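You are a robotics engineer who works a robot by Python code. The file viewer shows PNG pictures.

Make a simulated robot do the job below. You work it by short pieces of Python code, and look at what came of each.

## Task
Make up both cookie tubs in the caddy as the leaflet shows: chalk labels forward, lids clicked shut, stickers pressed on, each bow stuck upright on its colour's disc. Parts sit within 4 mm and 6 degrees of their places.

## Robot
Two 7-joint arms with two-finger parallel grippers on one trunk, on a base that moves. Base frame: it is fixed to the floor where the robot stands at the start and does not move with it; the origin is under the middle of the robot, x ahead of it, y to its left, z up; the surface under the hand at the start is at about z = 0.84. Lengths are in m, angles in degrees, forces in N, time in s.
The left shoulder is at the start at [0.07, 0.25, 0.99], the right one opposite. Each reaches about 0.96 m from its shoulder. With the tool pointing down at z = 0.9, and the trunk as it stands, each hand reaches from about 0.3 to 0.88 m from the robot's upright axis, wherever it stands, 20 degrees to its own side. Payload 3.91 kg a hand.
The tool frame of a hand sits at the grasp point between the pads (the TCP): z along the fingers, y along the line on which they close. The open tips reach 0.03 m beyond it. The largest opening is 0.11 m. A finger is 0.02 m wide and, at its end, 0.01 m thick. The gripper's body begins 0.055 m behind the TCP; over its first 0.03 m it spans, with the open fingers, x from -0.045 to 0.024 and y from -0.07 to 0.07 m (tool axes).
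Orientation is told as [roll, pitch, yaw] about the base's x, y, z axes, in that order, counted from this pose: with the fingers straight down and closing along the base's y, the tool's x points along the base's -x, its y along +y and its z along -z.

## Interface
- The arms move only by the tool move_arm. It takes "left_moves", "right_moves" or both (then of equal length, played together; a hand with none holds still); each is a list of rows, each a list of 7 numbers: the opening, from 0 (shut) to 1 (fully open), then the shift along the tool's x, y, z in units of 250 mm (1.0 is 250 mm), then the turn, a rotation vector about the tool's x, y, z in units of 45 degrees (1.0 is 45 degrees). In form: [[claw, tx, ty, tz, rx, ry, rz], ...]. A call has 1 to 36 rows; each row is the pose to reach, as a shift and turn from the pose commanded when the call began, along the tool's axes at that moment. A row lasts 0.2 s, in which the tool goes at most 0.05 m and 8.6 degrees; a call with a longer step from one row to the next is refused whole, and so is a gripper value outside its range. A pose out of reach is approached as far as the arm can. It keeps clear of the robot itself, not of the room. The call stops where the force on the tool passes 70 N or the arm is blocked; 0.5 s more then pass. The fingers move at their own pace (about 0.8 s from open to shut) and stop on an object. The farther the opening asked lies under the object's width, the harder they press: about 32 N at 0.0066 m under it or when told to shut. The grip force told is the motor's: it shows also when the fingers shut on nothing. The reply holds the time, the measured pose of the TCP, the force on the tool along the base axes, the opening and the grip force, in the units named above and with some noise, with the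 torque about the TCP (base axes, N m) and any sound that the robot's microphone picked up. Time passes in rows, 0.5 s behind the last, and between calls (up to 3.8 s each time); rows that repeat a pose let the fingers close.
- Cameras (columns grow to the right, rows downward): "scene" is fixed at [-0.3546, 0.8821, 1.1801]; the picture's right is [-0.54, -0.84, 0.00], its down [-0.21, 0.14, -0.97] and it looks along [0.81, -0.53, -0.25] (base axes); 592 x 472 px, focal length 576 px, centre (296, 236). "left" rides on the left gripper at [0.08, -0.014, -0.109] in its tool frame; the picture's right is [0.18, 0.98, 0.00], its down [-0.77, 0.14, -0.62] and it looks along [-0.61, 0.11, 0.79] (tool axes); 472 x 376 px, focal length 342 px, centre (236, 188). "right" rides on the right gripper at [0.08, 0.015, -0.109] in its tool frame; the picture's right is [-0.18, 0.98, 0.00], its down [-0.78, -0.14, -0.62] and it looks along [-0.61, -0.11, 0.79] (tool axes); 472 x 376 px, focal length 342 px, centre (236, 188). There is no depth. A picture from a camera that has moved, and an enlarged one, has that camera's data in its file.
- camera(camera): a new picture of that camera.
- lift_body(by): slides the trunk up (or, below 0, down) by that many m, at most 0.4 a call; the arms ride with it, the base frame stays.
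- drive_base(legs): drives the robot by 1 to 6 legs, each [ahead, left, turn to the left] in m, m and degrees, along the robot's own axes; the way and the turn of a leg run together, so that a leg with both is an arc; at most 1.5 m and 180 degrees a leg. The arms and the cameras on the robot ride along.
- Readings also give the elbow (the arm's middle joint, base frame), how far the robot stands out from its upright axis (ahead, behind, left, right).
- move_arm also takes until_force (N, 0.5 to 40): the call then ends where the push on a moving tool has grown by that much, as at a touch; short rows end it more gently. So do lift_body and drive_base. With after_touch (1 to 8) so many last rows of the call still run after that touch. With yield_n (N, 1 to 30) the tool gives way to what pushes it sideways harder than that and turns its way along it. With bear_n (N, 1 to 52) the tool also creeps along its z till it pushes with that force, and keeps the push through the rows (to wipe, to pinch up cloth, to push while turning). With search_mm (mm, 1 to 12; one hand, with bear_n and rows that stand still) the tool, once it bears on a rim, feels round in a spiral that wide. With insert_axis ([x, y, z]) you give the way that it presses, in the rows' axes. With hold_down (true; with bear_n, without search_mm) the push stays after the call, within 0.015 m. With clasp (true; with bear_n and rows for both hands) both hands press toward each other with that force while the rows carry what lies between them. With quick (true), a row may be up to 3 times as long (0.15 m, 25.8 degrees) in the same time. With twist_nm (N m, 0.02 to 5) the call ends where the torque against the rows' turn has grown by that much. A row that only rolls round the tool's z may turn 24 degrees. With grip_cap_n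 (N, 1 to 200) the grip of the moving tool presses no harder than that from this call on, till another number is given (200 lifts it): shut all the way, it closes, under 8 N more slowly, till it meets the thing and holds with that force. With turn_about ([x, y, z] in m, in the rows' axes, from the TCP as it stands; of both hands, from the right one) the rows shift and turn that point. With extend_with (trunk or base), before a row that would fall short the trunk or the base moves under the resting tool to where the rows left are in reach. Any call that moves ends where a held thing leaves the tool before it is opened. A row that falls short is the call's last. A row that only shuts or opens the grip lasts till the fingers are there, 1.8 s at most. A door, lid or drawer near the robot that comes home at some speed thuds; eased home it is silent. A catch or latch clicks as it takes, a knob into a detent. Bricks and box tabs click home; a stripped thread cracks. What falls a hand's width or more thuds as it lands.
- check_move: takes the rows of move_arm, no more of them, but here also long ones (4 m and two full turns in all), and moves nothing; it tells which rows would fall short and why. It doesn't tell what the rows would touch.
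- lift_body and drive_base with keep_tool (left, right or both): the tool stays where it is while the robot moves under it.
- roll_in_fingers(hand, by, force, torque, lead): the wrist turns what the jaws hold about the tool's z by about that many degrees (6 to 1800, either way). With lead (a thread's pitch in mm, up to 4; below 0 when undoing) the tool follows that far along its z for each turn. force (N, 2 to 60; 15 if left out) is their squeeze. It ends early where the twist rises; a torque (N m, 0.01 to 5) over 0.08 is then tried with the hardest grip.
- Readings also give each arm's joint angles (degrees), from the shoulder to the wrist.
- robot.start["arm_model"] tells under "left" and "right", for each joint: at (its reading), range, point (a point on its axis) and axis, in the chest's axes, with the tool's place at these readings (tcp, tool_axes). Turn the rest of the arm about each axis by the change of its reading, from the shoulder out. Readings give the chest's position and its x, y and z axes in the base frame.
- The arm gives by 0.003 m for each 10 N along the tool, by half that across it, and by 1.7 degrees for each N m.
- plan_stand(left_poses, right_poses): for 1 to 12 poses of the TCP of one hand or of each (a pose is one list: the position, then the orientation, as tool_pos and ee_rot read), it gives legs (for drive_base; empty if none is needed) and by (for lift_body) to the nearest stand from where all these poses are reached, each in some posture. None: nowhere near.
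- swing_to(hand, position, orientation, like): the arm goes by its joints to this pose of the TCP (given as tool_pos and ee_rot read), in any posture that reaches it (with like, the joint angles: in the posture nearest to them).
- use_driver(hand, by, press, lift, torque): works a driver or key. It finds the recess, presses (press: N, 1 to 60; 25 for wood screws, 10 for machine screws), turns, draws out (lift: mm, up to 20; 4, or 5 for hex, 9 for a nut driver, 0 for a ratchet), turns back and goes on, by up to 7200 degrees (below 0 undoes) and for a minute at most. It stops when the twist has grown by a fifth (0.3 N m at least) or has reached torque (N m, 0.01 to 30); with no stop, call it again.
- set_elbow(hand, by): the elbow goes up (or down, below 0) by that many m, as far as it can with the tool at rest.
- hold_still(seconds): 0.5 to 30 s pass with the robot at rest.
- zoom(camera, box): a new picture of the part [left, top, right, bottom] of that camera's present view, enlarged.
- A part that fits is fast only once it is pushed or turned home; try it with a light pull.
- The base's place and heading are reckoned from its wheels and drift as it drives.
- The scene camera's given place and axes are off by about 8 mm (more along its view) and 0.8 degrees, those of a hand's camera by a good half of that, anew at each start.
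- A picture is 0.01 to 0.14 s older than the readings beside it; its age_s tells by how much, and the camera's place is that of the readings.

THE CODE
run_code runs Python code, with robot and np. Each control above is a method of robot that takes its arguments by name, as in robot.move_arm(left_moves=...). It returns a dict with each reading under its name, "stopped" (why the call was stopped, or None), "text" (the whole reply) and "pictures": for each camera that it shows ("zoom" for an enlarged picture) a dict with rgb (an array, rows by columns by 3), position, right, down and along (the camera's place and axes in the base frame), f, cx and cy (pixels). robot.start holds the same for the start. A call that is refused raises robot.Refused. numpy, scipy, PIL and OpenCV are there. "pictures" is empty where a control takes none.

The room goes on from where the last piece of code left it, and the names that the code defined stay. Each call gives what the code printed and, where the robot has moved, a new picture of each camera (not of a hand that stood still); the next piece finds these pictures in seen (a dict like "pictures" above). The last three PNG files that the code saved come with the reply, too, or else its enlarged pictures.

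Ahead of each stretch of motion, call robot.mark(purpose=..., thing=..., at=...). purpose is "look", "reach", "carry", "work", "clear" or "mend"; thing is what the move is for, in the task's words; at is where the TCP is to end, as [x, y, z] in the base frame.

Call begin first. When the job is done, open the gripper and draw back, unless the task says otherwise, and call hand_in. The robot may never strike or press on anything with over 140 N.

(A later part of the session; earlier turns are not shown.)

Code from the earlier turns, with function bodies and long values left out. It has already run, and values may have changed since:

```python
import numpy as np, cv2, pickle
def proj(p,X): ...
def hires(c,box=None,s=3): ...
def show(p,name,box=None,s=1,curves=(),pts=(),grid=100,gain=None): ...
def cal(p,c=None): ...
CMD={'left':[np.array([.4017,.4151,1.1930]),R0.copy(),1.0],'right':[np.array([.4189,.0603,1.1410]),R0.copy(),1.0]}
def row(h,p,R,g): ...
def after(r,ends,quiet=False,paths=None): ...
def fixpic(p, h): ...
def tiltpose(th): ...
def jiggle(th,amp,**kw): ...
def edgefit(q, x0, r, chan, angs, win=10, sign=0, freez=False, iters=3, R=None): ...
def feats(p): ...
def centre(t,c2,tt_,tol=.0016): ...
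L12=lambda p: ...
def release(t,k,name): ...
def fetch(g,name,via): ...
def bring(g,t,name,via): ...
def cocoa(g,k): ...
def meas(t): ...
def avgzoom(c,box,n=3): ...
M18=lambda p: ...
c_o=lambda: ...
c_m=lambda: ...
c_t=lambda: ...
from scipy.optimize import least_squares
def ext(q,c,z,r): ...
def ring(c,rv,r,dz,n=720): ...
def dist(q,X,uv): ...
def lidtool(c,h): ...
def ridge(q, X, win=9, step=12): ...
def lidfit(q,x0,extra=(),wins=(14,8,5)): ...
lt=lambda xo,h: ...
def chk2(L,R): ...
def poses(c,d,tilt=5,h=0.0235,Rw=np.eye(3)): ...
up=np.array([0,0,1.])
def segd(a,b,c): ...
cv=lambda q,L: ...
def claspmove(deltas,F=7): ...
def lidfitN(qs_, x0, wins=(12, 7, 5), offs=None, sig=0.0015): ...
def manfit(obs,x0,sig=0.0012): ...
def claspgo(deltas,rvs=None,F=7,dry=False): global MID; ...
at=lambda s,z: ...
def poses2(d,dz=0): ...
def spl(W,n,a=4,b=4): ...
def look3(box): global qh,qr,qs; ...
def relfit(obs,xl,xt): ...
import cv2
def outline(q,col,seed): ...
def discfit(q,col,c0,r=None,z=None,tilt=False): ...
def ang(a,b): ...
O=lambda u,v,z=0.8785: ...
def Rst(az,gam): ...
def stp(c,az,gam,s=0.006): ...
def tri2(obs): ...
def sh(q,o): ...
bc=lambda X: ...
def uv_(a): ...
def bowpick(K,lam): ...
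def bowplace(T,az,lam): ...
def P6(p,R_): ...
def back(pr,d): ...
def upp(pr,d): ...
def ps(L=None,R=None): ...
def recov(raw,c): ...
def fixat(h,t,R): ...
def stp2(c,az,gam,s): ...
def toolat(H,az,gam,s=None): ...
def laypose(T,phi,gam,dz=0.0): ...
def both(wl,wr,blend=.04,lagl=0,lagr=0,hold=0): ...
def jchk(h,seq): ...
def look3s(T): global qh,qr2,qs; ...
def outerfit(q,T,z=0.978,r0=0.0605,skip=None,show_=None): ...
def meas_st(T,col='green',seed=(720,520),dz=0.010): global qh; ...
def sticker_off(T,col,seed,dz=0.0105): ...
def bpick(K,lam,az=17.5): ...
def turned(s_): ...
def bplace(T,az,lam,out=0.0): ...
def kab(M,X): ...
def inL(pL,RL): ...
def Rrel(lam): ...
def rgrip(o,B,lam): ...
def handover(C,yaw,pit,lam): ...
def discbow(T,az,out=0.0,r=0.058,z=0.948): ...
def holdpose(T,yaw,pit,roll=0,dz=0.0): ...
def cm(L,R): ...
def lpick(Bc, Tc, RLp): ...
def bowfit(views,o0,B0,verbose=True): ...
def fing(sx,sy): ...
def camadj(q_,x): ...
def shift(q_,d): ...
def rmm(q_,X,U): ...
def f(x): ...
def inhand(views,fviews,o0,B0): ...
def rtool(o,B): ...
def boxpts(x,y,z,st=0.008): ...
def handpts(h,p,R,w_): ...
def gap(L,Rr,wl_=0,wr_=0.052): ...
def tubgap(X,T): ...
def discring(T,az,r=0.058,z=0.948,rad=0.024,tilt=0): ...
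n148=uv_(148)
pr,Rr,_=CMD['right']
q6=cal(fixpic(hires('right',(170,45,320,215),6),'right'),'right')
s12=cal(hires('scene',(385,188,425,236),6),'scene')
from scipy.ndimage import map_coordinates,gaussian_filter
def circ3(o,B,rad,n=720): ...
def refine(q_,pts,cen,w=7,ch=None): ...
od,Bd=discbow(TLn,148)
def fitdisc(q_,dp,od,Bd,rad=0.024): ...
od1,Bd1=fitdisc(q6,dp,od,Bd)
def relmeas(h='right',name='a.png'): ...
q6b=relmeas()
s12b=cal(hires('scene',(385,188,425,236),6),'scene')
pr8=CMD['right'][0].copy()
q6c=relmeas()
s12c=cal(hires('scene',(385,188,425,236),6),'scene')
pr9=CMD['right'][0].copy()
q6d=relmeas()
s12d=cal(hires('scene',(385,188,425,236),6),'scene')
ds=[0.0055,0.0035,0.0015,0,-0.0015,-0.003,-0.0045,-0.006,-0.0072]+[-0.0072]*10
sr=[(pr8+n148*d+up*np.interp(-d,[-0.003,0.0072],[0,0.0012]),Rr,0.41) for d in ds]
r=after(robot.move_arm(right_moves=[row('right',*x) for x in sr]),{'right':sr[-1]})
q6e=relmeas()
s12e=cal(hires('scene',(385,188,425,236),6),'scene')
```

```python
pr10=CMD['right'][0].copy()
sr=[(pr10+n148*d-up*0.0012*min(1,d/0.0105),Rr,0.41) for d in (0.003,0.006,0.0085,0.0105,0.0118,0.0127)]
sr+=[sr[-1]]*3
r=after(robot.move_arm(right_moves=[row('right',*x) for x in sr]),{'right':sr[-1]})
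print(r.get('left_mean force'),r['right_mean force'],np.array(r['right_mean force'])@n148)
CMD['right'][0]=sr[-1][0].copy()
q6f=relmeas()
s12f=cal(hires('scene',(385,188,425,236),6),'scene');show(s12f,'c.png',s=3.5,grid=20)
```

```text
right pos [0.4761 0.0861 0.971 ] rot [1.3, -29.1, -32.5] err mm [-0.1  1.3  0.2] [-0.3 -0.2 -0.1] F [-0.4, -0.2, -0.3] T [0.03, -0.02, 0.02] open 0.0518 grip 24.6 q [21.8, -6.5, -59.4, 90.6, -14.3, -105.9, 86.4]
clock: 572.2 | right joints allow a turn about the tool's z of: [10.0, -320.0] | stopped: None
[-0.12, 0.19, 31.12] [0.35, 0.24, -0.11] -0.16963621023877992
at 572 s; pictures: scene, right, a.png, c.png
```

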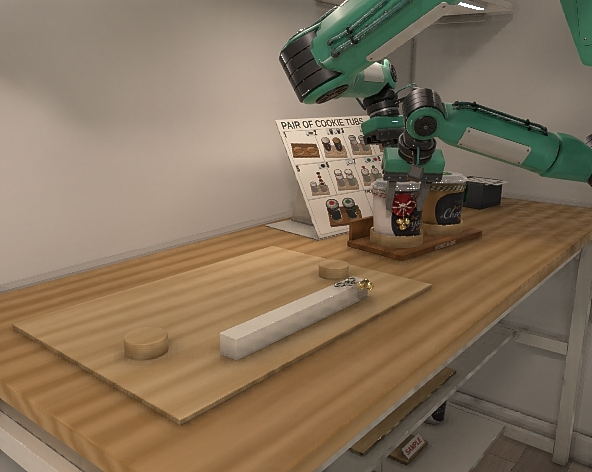

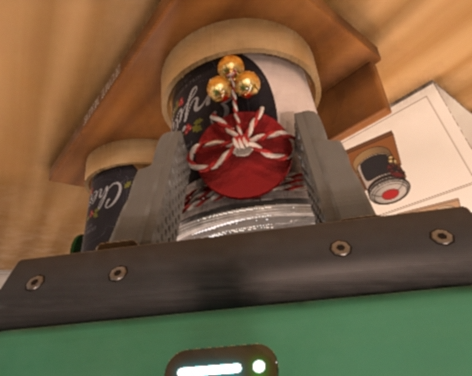

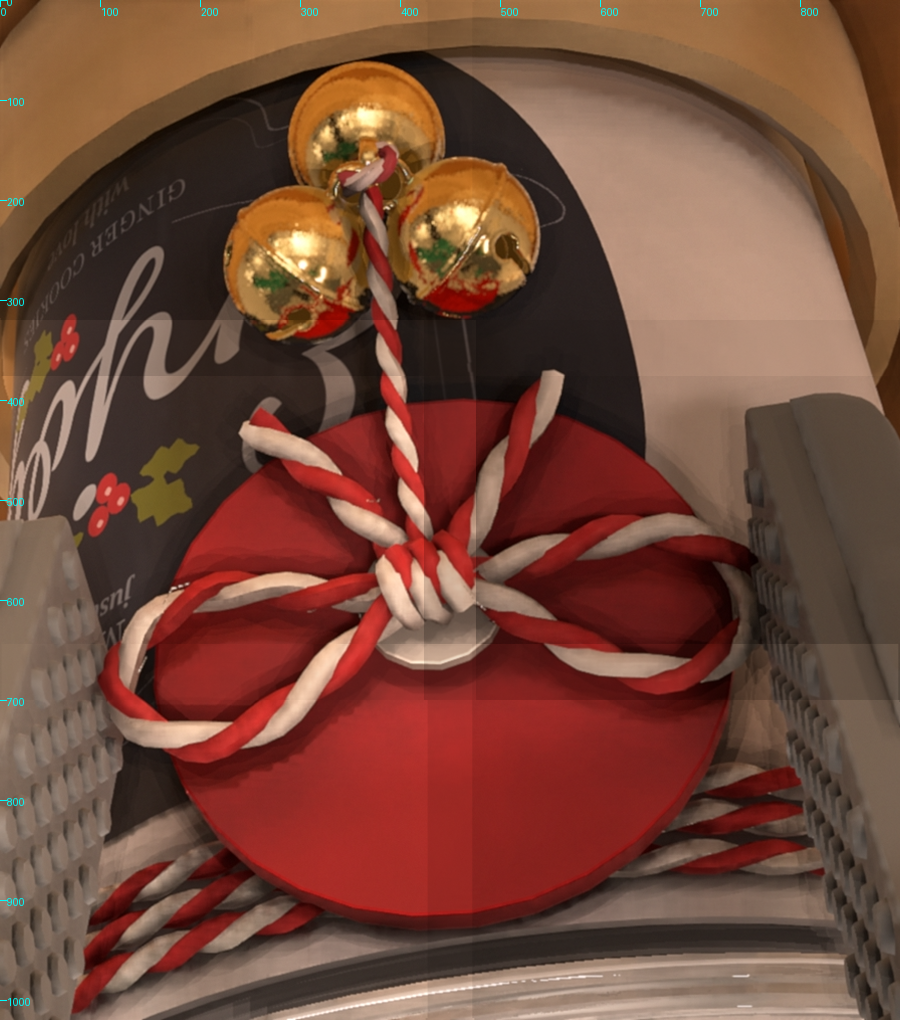

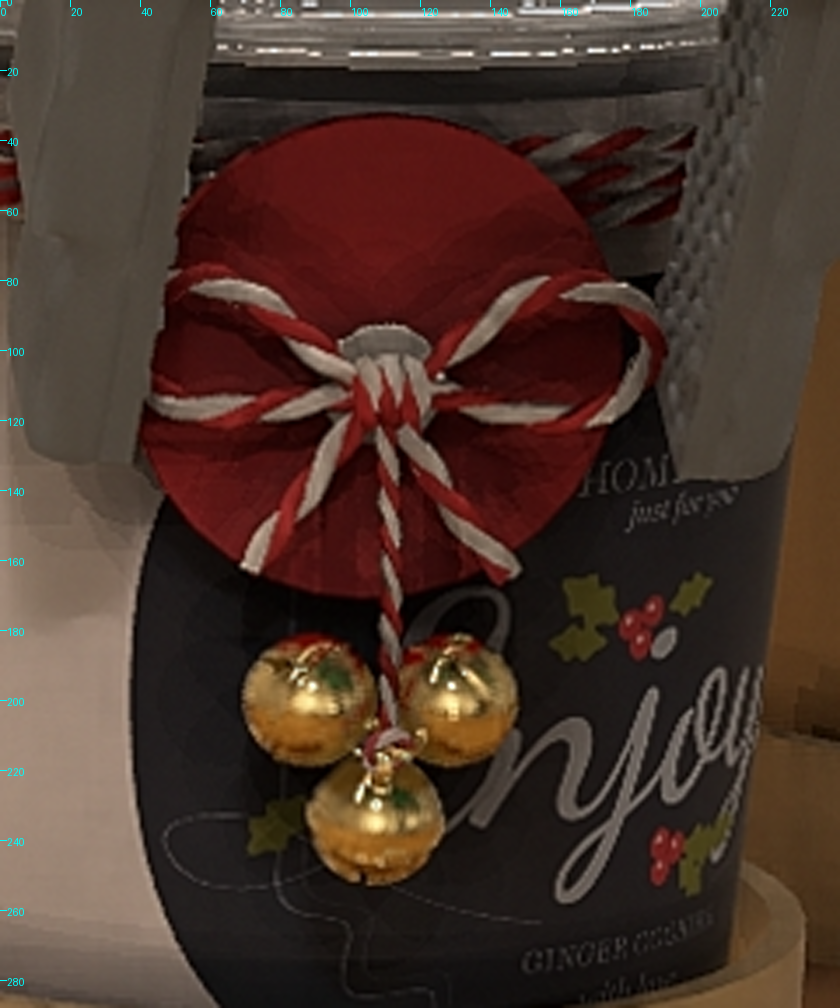

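```python
def camframe(q_):
    return q_['position'],np.array([q_['right'],q_['down'],q_['along']])
def autodisc(q_,o_,B_,rad=0.024,col=0,iters=((25,8),(8,3),(4,1))):
    im=q_['rgb'].astype(float)+8
    f_=gaussian_filter(np.log(im[...,col])-np.log(im[...,1-col]),1.2);lum=gaussian_filter(np.log(im[...,col]),1.0)
    for w,fs in iters:
        U=np.array(proj(q_,circ3(o_,B_,rad,120)));cen=U.mean(0);pts=[]
        for p_ in U:
            n_=(p_-cen)/np.linalg.norm(p_-cen);t_=np.arange(-w,w+.01,.25);X=p_+t_[:,None]*n_
            if n_[1]>0.35:
                if w>10: continue
                v=map_coordinates(lum,[X[:,1]-.5,X[:,0]-.5],order=1);th=0.008
            else:
                v=map_coordinates(f_,[X[:,1]-.5,X[:,0]-.5],order=1);th=0.02
            g_=np.gradient(v);i=np.argmin(g_)
            if g_[i]<-th and 0<i<len(t_)-1: pts.append(X[i])
        pts=np.array(pts)
        s_=least_squares(lambda x:dist(q_,circ3(o_+x,B_,rad),pts),np.zeros(3),x_scale=1e-3,loss='cauchy',f_scale=fs*.6);o_=o_+s_.x
    return o_,pts,np.median(abs(s_.fun))
pc0,Rc0=camframe(q6)
def same(q_):
    z=dict(q_);z.update({k:q6[k] for k in('position','right','down','along')});return z
def regis(a,b,box):
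    x0,y0,x1,y1=box;A=cv2.cvtColor(a,cv2.COLOR_RGB2GRAY).astype(np.float32);Bm=cv2.cvtColor(b,cv2.COLOR_RGB2GRAY).astype(np.float32)
    m=cv2.matchTemplate(Bm[max(0,y0-25):y1+25,max(0,x0-25):x1+25],A[y0:y1,x0:x1],cv2.TM_CCOEFF_NORMED);j,i=np.unravel_index(m.argmax(),m.shape)
    sub=lambda v:(v[0]-v[2])/(2*(v[0]-2*v[1]+v[2]))
    return np.round([i+sub(m[j,i-1:i+2])-(x0-max(0,x0-25)),j+sub(m[j-1:j+2,i])-(y0-max(0,y0-25))],2)
for nm,q_,s_ in (('a',q6,s12),('b 5.6N',q6b,s12b),('c 0',q6c,s12c),('d +2',q6d,s12d),('e 18N',q6e,s12e),('f',q6f,s12f)):
    o_,pts,md=autodisc(same(q_),od1,Bd1)
    print(nm,'disc in hand frame (u,t,h)',np.round(Bd1.T@(o_-od1)*1e3,2),len(pts),round(md,2),'bow px',regis(q6['rgb'],q_['rgb'],(385,545,490,660)),'| scene: label',regis(s12['rgb'],s_['rgb'],(155,165,212,255)),'knot',regis(s12['rgb'],s_['rgb'],(95,84,135,125)))
```

```text
a disc in hand frame (u,t,h) [ 0.05 -0.02  0.19] 99 0.56 bow px [ 0. -0.] | scene: label [-0.01  0.  ] knot [0. 0.]
b 5.6N disc in hand frame (u,t,h) [ 1.17 -0.78  1.35] 101 0.66 bow px [-0.04 -0.03] | scene: label [-2.03 -2.95] knot [-6.06 -1.86]
c 0 disc in hand frame (u,t,h) [ 0.78 -1.11  0.6 ] 102 0.6 bow px [ 0.02 -0.1 ] | scene: label [-1.39 -0.44] knot [-5.65  1.73]
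d +2 disc in hand frame (u,t,h) [-0.   -1.05 -2.18] 98 0.62 bow px [0.   0.04] | scene: label [-1.4  -0.45] knot [-3.9   1.17]
e 18N disc in hand frame (u,t,h) [ 1.49 -1.41  2.37] 98 0.83 bow px [-2.08 -9.07] | scene: label [-1.15 -5.4 ] knot [-6.7  -3.65]
f disc in hand frame (u,t,h) [ 1.68 -1.34 -1.17] 101 0.52 bow px [-2.08 -8.98] | scene: label [-0.77  0.33] knot [-3.75  6.36]
at 572 s; pictures: none, as the robot has not moved
```

```python
tgt=pr10+n148*0.0023+up*0.0003
cur=CMD['right'][0].copy()
ds=[0.016,0.028,0.042,0.050,0.050,0.042,0.030,0.019,0.012,0.009,0.007,0.005,0.003,0.0015,0]+[0]*8
sr=[(tgt+n148*d-up*0.0008*min(1,d/0.008),Rr,0.41) for d in ds]
robot.mark(purpose='mend',thing='red bow',at=list(map(float,tgt)))
r=after(robot.move_arm(right_moves=[row('right',*x) for x in sr]),{'right':sr[-1]})
LOG=[]
def meas(tag,save=True):
    q_=cal(fixpic(hires('right',(170,45,320,215),6),'right'),'right');s_=cal(hires('scene',(385,188,425,236),6),'scene')
    o_,pts,md=autodisc(same(q_),od1+Bd1@np.array([0.001,-0.001,0.001]),Bd1)
    F=np.array(r['right_mean force'])
    print(tag,'F(u,t,n)',np.round(Bd.T@F,2),'disc',np.round(Bd1.T@(o_-od1)*1e3,2),round(md,2),'bow px',regis(q6['rgb'],q_['rgb'],(385,545,490,660)),'| label',regis(s12['rgb'],s_['rgb'],(155,165,212,255)),'knot',regis(s12['rgb'],s_['rgb'],(95,84,135,125)))
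    LOG.append((tag,q_,s_))
    if save: show(q_,'a.png');show(s_,'c.png',s=3.5,grid=20)
meas('press')
```

```text
right pos [0.4804 0.0844 0.9725] rot [1.2, -28.4, -32.3] err mm [-4.6  5.1  0.2] [-0.   0.4  0. ] F [-12.3, 5.4, 0.3] T [0.14, 0.29, -0.01] open 0.0518 grip 25.0 q [23.4, -5.7, -59.7, 90.5, -11.5, -106.2, 87.1]
clock: 576.9 | right joints allow a turn about the tool's z of: [20.0, -320.0] | stopped: None
press F(u,t,n) [-0.01 -1.69 13.5 ] disc [ 1.45 -2.18  2.66] 0.81 bow px [-2.17 -9.15] | label [-1.38 -5.36] knot [-9.58 -3.41]
at 577 s; pictures: scene, right, a.png, c.png
```

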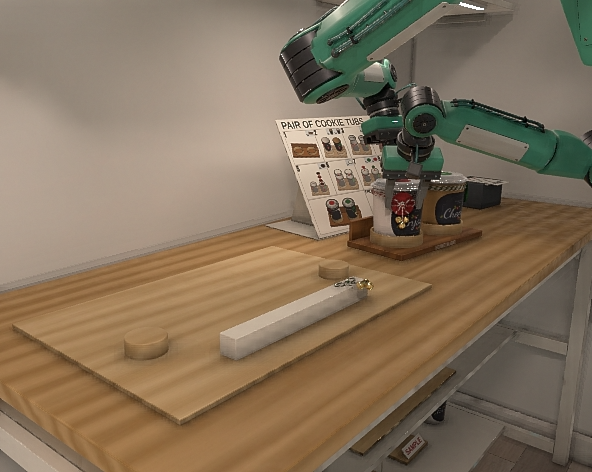

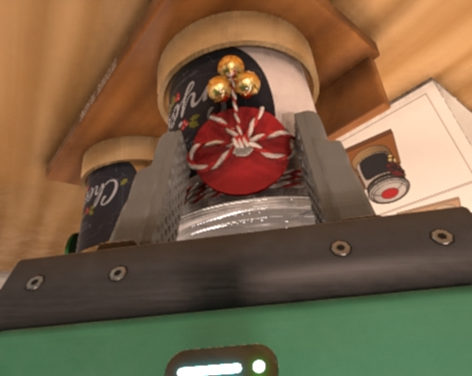

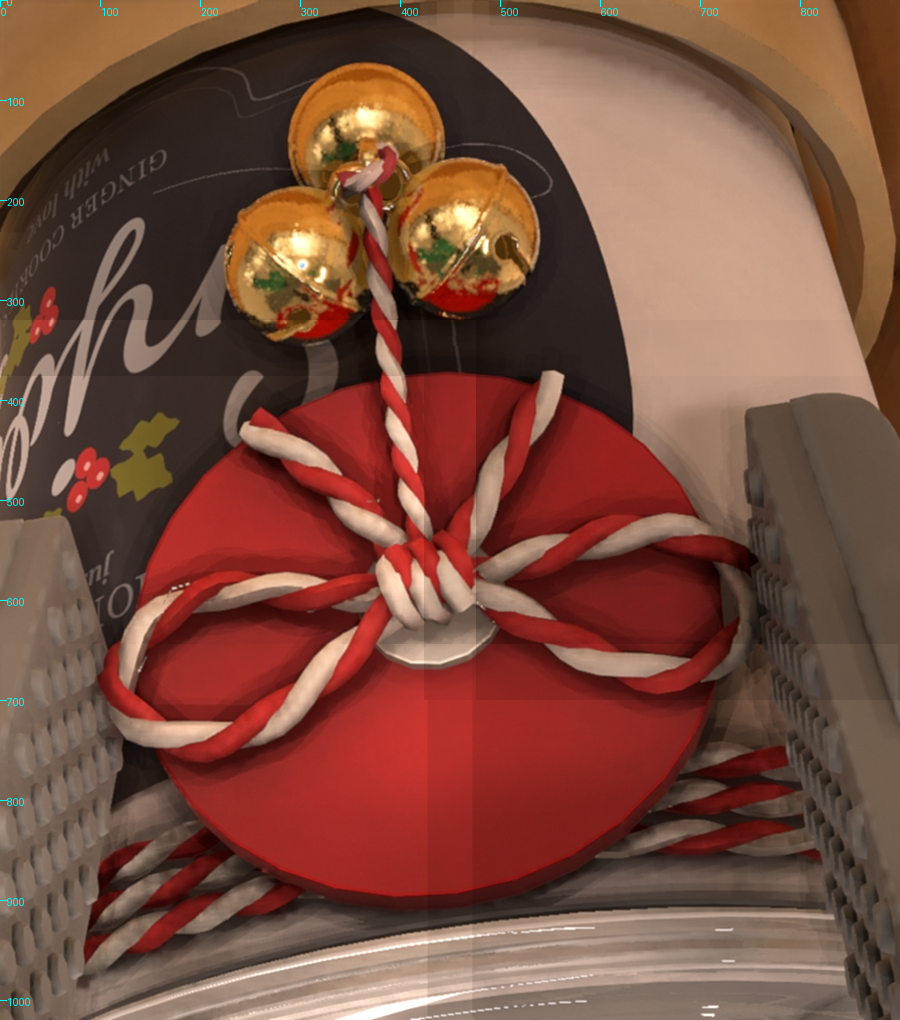

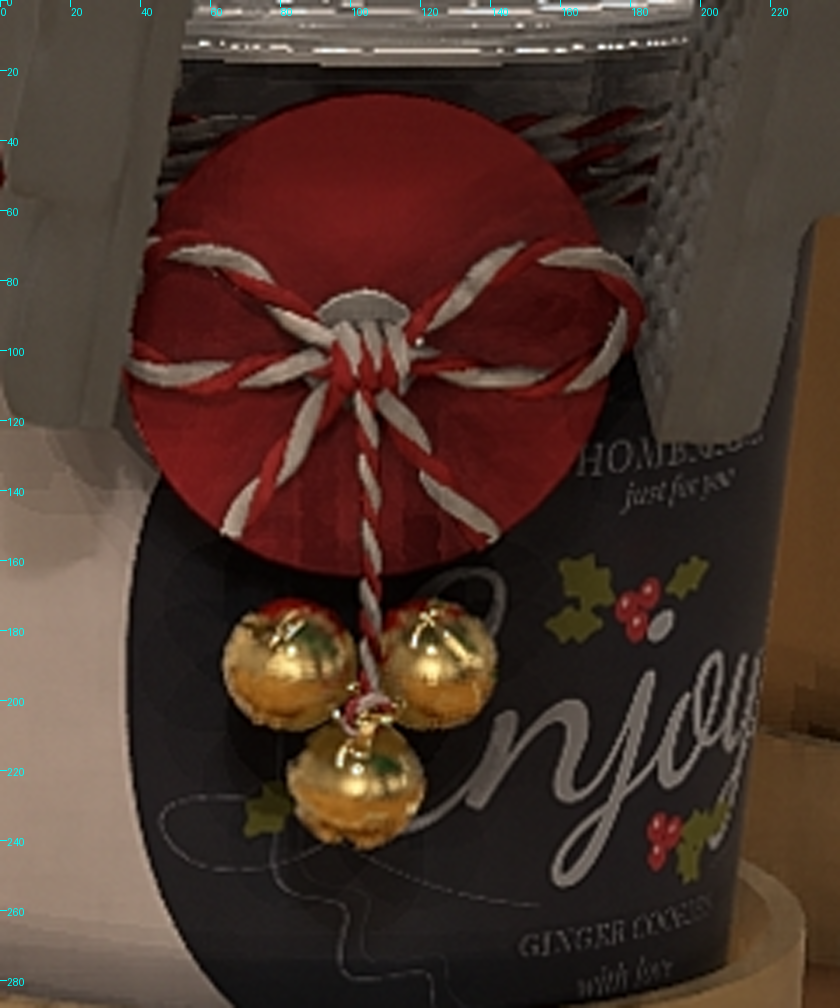

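```python
def stepn(d,dz=0,dt=0,n=2,hold=3,g=0.41,**kw):
    global r
    c_=CMD['right'][0].copy();v=n148*d+up*dz+Bd[:,1]*dt
    sr=[(c_+v*(i+1)/n,Rr,g) for i in range(n)];sr+=[sr[-1]]*hold
    r=after(robot.move_arm(right_moves=[row('right',*x) for x in sr],**kw),{'right':sr[-1]});CMD['right'][0]=sr[-1][0].copy()
robot.mark(purpose='work',thing='red bow',at=list(map(float,CMD['right'][0]+n148*0.008)))
stepn(0.005,-0.0002,-0.0004,n=4);meas('ease')
```

```text
right pos [0.4791 0.0841 0.9722] rot [1.4, -29.0, -32.3] err mm [-1.5  2.5  0.1] [-0.2 -0.2  0.1] F [-2.0, 2.5, -0.7] T [0.12, 0.05, 0.08] open 0.0518 grip 24.3 q [23.2, -5.7, -60.1, 90.7, -12.2, -106.1, 87.3]
clock: 578.4 | right joints allow a turn about the tool's z of: [20.0, -320.0] | stopped: None
ease F(u,t,n) [0.59 0.96 2.54] disc [ 1.69 -2.18  3.1 ] 0.87 bow px [-2.03 -9.2 ] | label [-0.99 -4.07] knot [-8.67 -2.71]
at 578 s; pictures: scene, a.png, c.png
```

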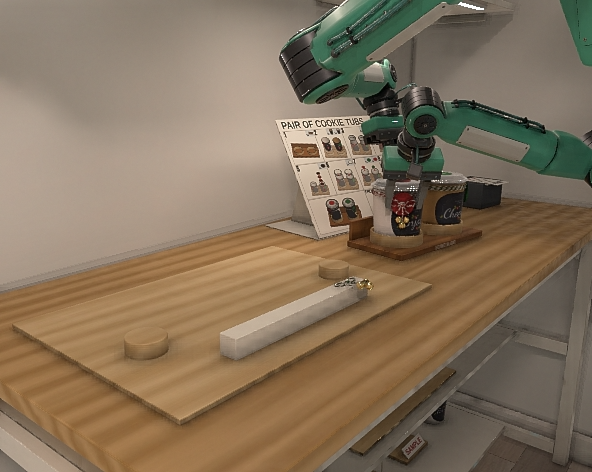

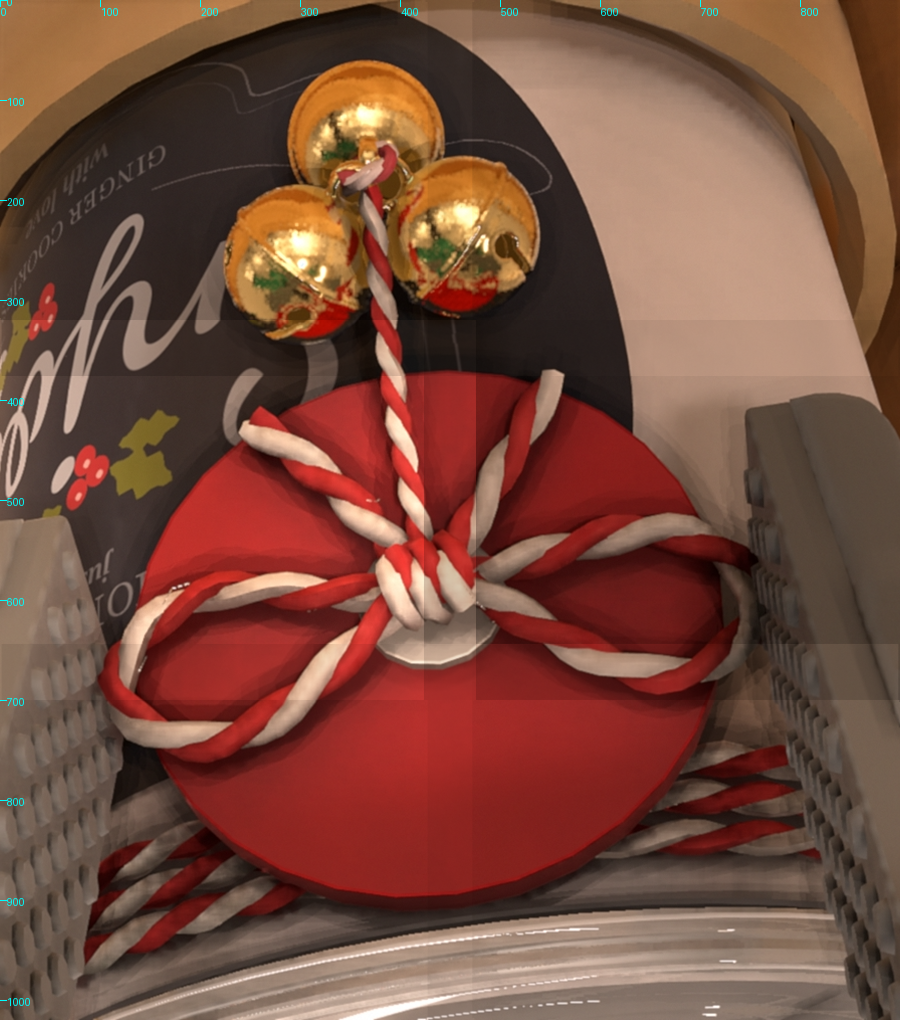

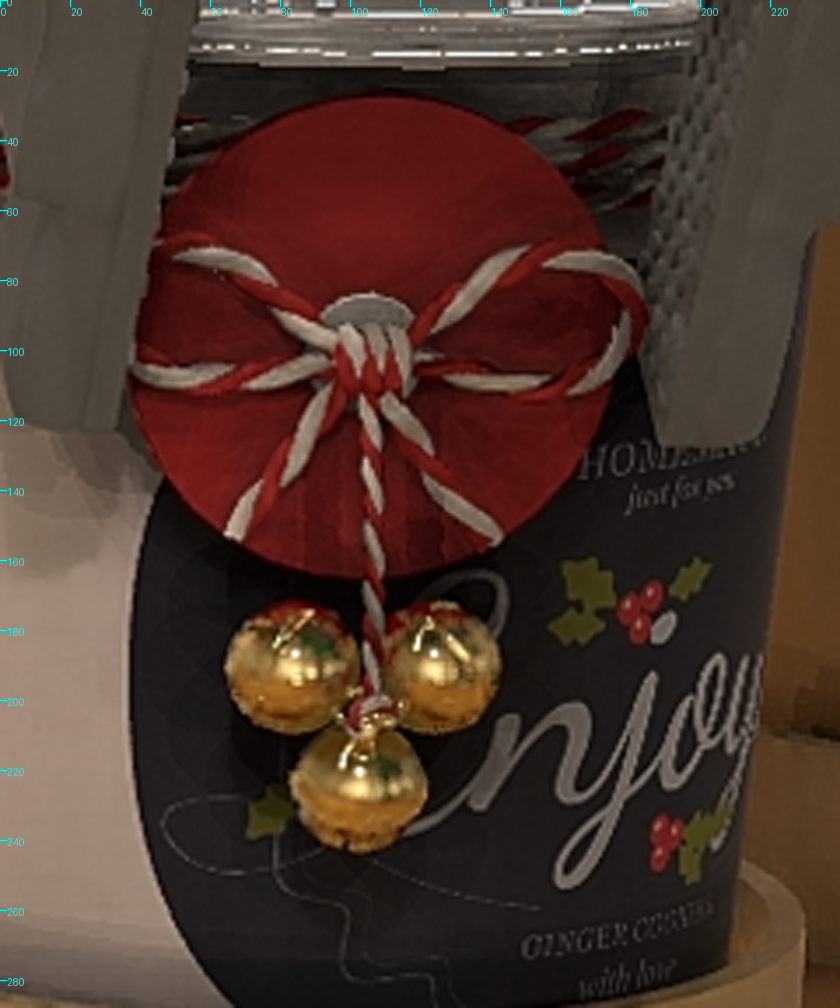

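```python
stepn(0.0014,-0.0001,0,n=3,hold=4,grip_cap_n=2);meas('s1',save=False)
print(r['right_opening'],r['right_grasp_force'])
stepn(0.0009,-0.0002,0,n=1,hold=3);meas('s2')
```

```text
right pos [0.4787 0.0829 0.9723] rot [1.4, -28.9, -32.7] err mm [-0.7  0.6  0.3] [-0.1 -0.1 -0.3] F [-0.4, 0.8, -0.5] T [-0.04, -0.03, 0.0] open 0.0524 grip 3.9 q [23.0, -5.6, -60.0, 90.9, -12.4, -106.3, 87.5]
clock: 579.9 | right joints allow a turn about the tool's z of: [20.0, -320.0] | stopped: None
s1 F(u,t,n) [0.21 0.1  0.17] disc [ 1.12 -0.87  2.55] 0.73 bow px [ -2.91 -11.3 ] | label [ 0.64 -3.48] knot [-2.32 -1.18]
0.0524 3.9
right pos [0.4785 0.082  0.972 ] rot [1.4, -28.9, -32.7] err mm [-0.1 -0.8  0.2] [-0.1 -0.1 -0.3] F [-0.5, -0.7, -0.9] T [-0.02, -0.01, 0.03] open 0.0524 grip 3.7 q [23.0, -5.7, -60.0, 90.8, -12.4, -106.3, 87.5]
clock: 580.8 | right joints allow a turn about the tool's z of: [20.0, -320.0] | stopped: None
s2 F(u,t,n) [ 0.15 -0.23 -0.22] disc [ 0.64 -0.88  2.52] 0.62 bow px [ -2.91 -11.31] | label [-0.84 -1.06] knot [-4.   -0.62]
at 581 s; pictures: scene, a.png, c.png
```

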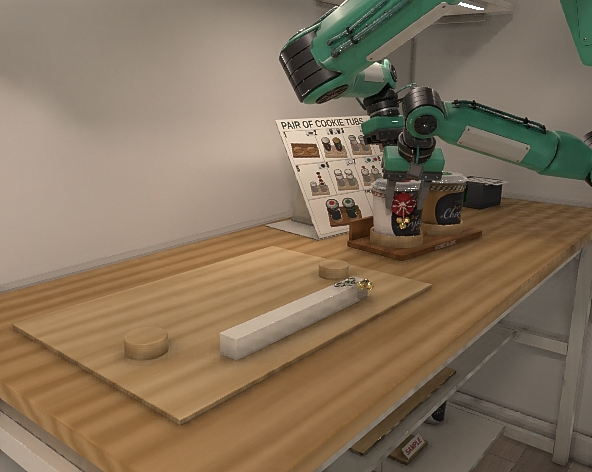

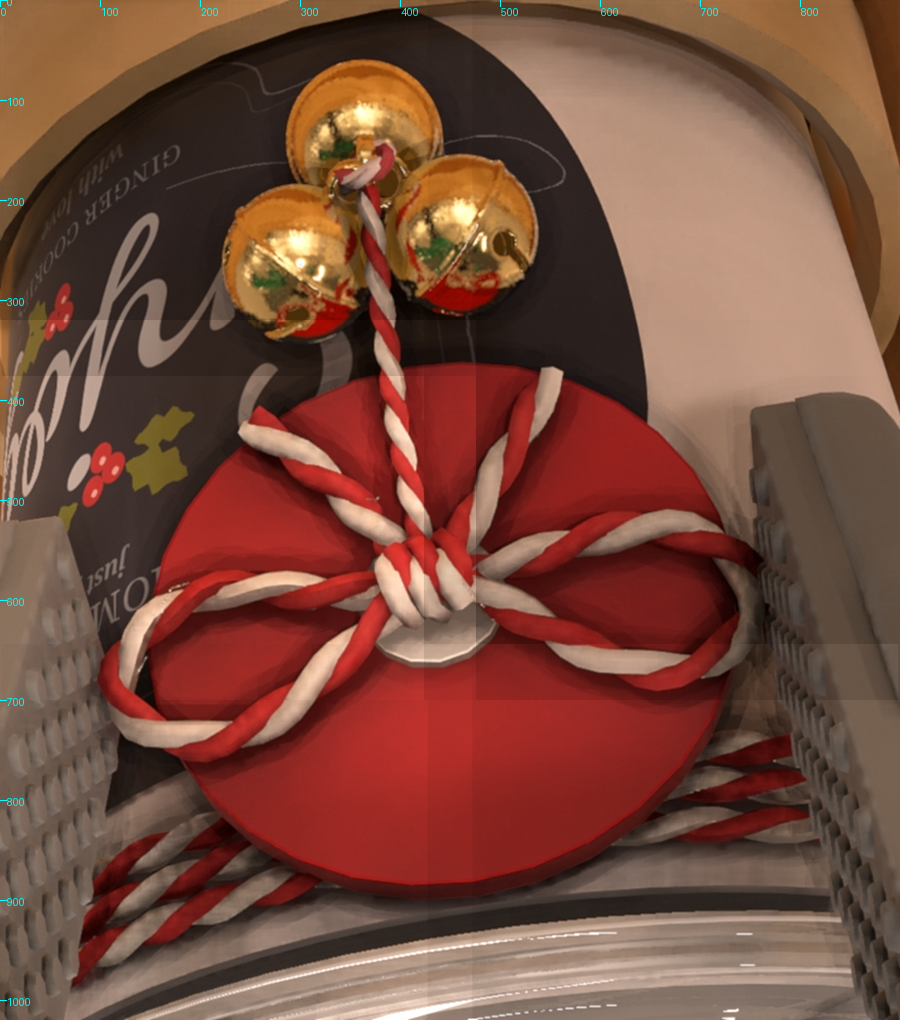

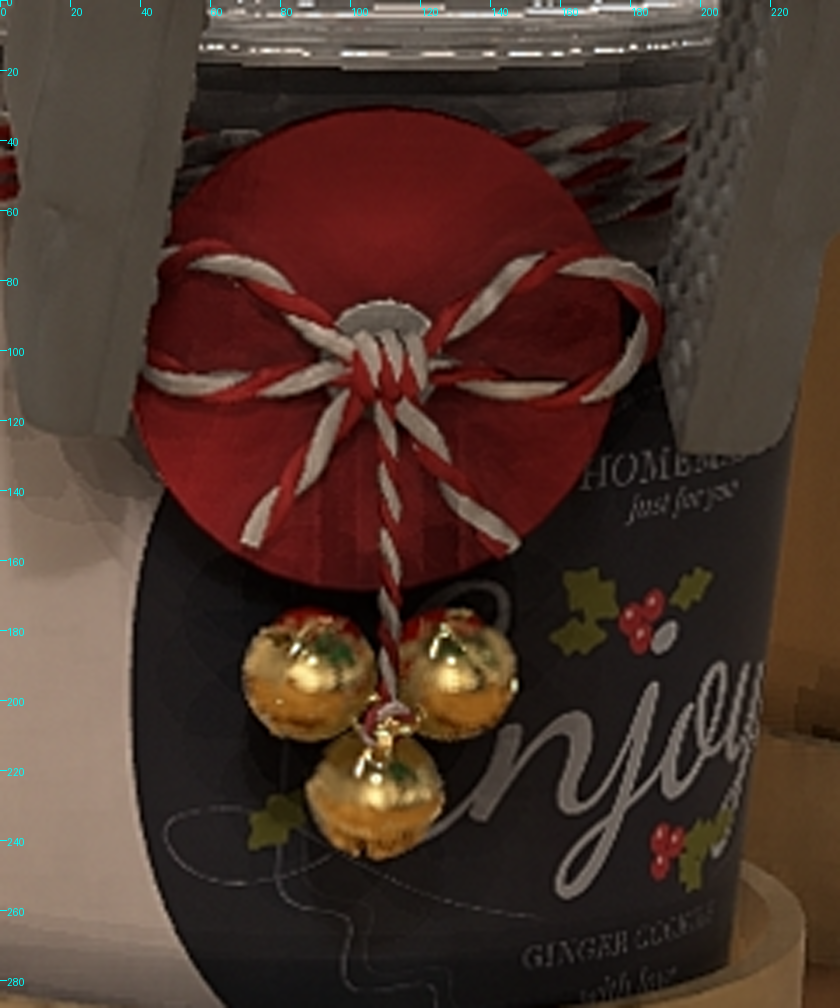

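```python
stepn(0.0007,-0.0002,0,n=1,hold=2);meas('s3',save=False)
stepn(0.0007,0,0,n=1,hold=2);meas('s4')
```

```text
right pos [0.4782 0.0828 0.9712] rot [1.4, -28.9, -32.7] err mm [ 0.2 -0.4 -0.4] [-0.1 -0.1 -0.3] F [0.2, 0.6, -0.3] T [-0.03, 0.01, -0.01] open 0.0524 grip 4.2 q [22.9, -5.7, -60.1, 90.9, -12.5, -106.4, 87.5]
clock: 581.6 | right joints allow a turn about the tool's z of: [20.0, -320.0] | stopped: None
s3 F(u,t,n) [-0.37  0.27 -0.15] disc [-0.3  -0.39  1.85] 0.45 bow px [ -2.9  -11.31] | label [-0.71  0.39] knot [-2.21 -0.69]
right pos [0.4764 0.0829 0.9723] rot [1.4, -28.9, -32.7] err mm [-1.  -0.7  0.7] [-0.1 -0.1 -0.3] F [0.2, -0.4, 0.0] T [0.01, -0.02, -0.02] open 0.0524 grip 3.8 q [22.9, -5.8, -60.2, 90.9, -12.6, -106.4, 87.6]
clock: 582.3 | right joints allow a turn about the tool's z of: [20.0, -320.0] | stopped: None
s4 F(u,t,n) [0.13 0.06 0.23] disc [-0.15 -0.82  0.5 ] 0.45 bow px [ -2.92 -11.26] | label [-0.71  0.4 ] knot [-2.71  0.54]
at 582 s; pictures: scene, a.png, c.png
```

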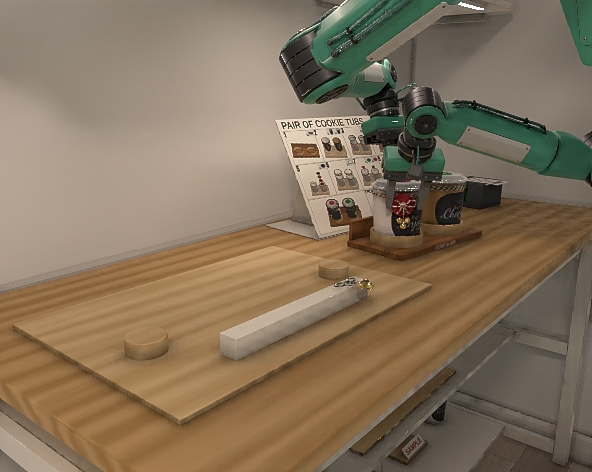

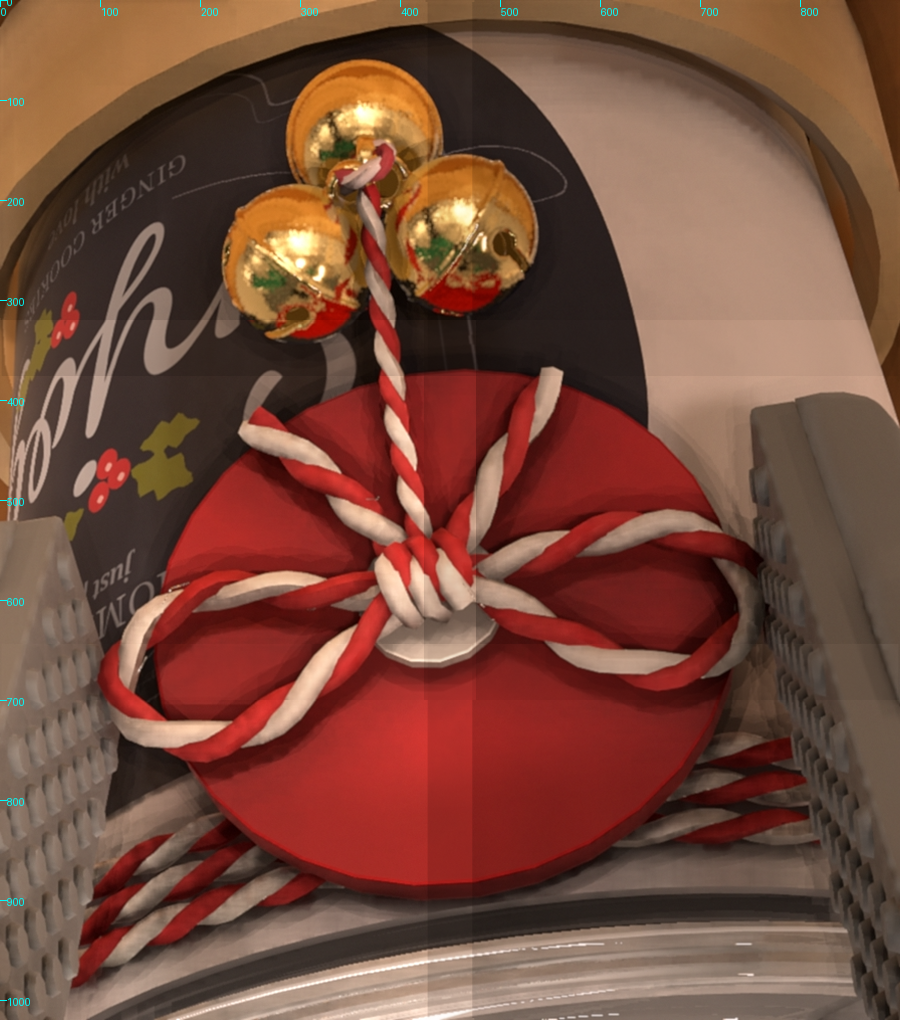

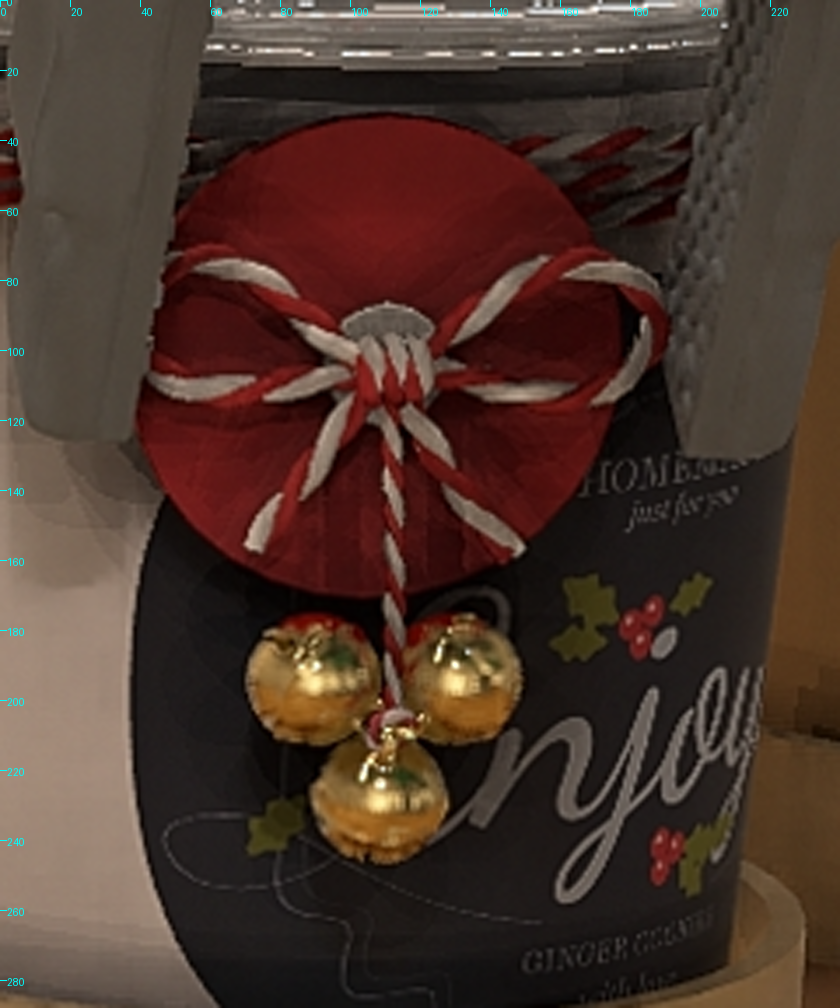

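```python
def edgepts(q_,X,w,sign,sel=None,sg=0.8,th=0.02):
    im=q_['rgb'].astype(float)+8;f_=gaussian_filter(im[...,0]-im[...,1],sg)
    U=np.array(proj(q_,X));cen=U.mean(0);pts=[]
    for p_ in U:
        n_=(p_-cen)/np.linalg.norm(p_-cen)
        if sel and not sel(n_): continue
        t_=np.arange(-w,w+.01,.2);Y=p_+t_[:,None]*n_
        g_=sign*np.gradient(map_coordinates(f_,[Y[:,1]-.5,Y[:,0]-.5],order=1));i=np.argmax(g_)
        if g_[i]>th and 0<i<len(t_)-1: pts.append(Y[i])
    return np.array(pts)
def fitc(q_,pts,o_,B_,rad,free=True):
    def f(x): return dist(q_,circ3(o_+B_[:,0]*x[0]+B_[:,1]*x[1],B_,rad+(x[2] if free else 0)),pts)
    s_=least_squares(f,np.zeros(3),x_scale=1e-3,loss='cauchy',f_scale=.5);x=s_.x
    return o_+B_[:,0]*x[0]+B_[:,1]*x[1],rad+(x[2] if free else 0),np.median(abs(s_.fun))
for tag,q_,s_ in (LOG[0],('e',q6e,s12e),('b',q6b,s12b)):
    q_=same(q_);oq,pq,_=autodisc(q_,od1+Bd1@np.array([0.001,-0.001,0.002]),Bd1)
    os_=od.copy()
    for w in (8,3):
        ps_=edgepts(s_,circ3(os_,Bd,0.024,120),w,-1,th=0.3);os_,rs,md=fitc(s_,ps_,os_,Bd,0.024)
    pp=oq-Bd1[:,0]*0.0005
    for w in (14,5):
        e1=edgepts(q_,circ3(pp,Bd1,0.005,90),w,1,sel=lambda n:n[1]>0.35,th=1);pp,r1,m1=fitc(q_,e1,pp,Bd1,0.005,free=False)
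    pps=os_-up*0.0005
    for w in (7,3):
        e2=edgepts(s_,circ3(pps,Bd,0.005,90),w,1,sel=lambda n:n[1]<-0.5,th=1);pps,r2,m2=fitc(s_,e2,pps,Bd,0.005,free=False)
    d1=Bd1.T@(pp-oq);v1=Bd1.T@(q_['position']-oq);d2=Bd.T@(pps-os_);v2=Bd.T@(s_['position']-os_)
    A_=np.array([[1,0,-v1[0]/v1[2]],[0,1,-v1[1]/v1[2]],[1,0,-v2[0]/v2[2]],[0,1,-v2[1]/v2[2]]]);b_=np.r_[d1[:2],d2[:2]]
    x=np.linalg.lstsq(A_,b_,rcond=None)[0]
    print(tag,'scene disc r',round(rs,5),round(md,2),'on-plane offs',np.round(d1*1e3,2),np.round(d2*1e3,2),'slopes',np.round(A_[:,2],2),'=> u,t,gap',np.round(x*1e3,2),'res',np.round((A_@x-b_)*1e3,2),m1,m2)
    if tag=='press':
        show(q_,'a.png',box=(300,480,580,740),s=3,curves=[proj(q_,circ3(pp,Bd1,0.005,90))],pts=list(e1)+list(proj(q_,np.array([oq]))))
        show(s_,'c.png',box=(20,15,195,180),s=5,curves=[proj(s_,circ3(pps,Bd,0.005,90)),proj(s_,circ3(os_,Bd,rs,200))],pts=list(e2)+list(proj(s_,np.array([os_]))),grid=20)
```

```text
press scene disc r 0.02391 0.38 on-plane offs [-0.22  0.84 -0.  ] [-0.18  0.96  0.  ] slopes [-0.58 -0.06 -0.2  -0.2 ] => u,t,gap [-0.21  0.9  -0.03] res [ 0.02  0.06 -0.02 -0.06] 1.1287340080849209 0.2975520564891557
e scene disc r 0.02391 0.32 on-plane offs [-0.39  0.07  0.  ] [-0.36  0.19 -0.  ] slopes [-0.58 -0.05 -0.2  -0.2 ] => u,t,gap [-0.39  0.13 -0.03] res [ 0.03  0.06 -0.03 -0.06] 1.1197606349854392 0.17142394292668645
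b scene disc r 0.02391 0.37 on-plane offs [ 0.24 -0.34  0.  ] [ 0.12 -0.35  0.  ] slopes [-0.58 -0.05 -0.2  -0.2 ] => u,t,gap [ 0.08 -0.38 -0.26] res [-0.01 -0.03  0.01  0.03] 1.306401790036313 0.30265472746597766
at 582 s; pictures: a.png, c.png
```

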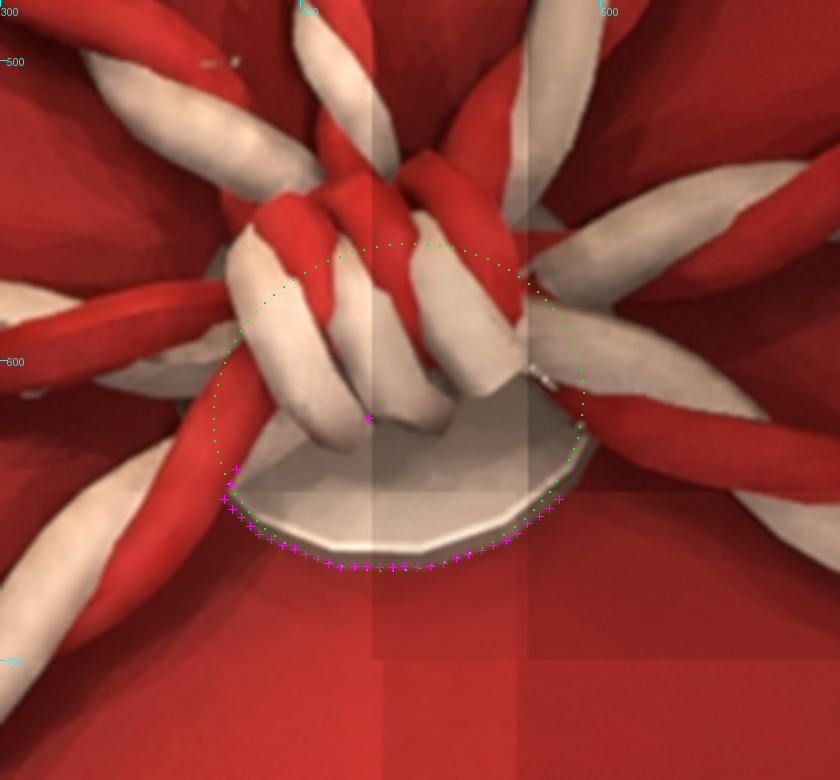

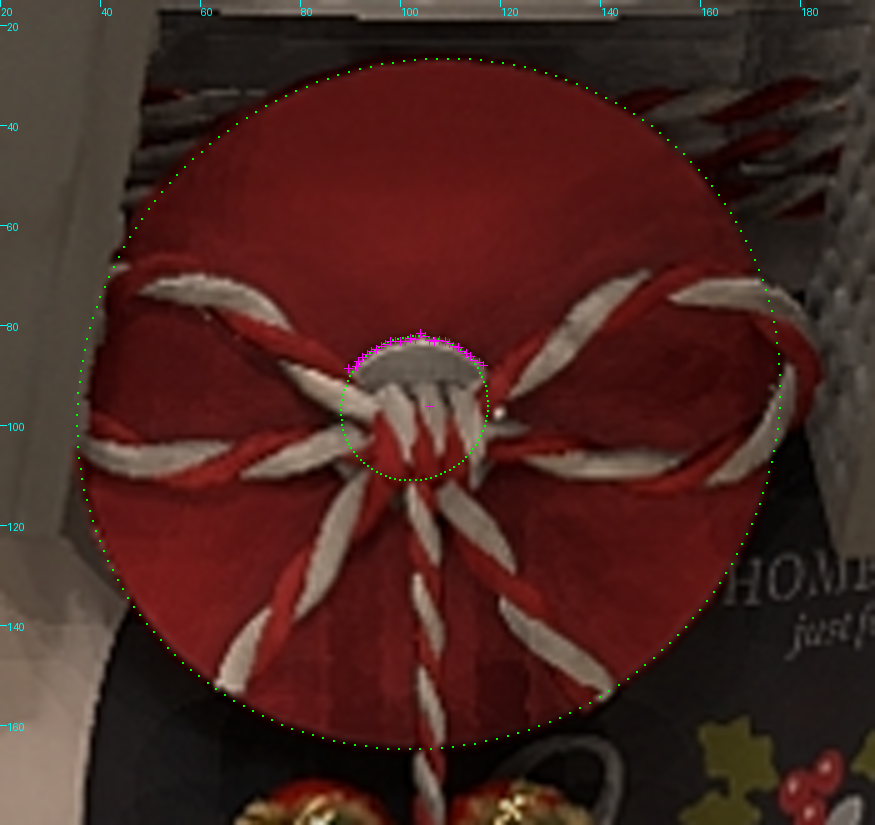

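```python
qg=cal(hires('scene',(328,270,380,300),6),'scene');show(qg,'a.png',s=3.5,grid=20)
tag,q_,s_=LOG[0]
show(q_,'b.png',box=(340,510,540,690),s=5,grid=20,gain=1.5)
show(s_,'c.png',box=(75,72,130,127),s=16,grid=10,gain=1.8)
```

```text
at 582 s; pictures: a.png, b.png, c.png
```

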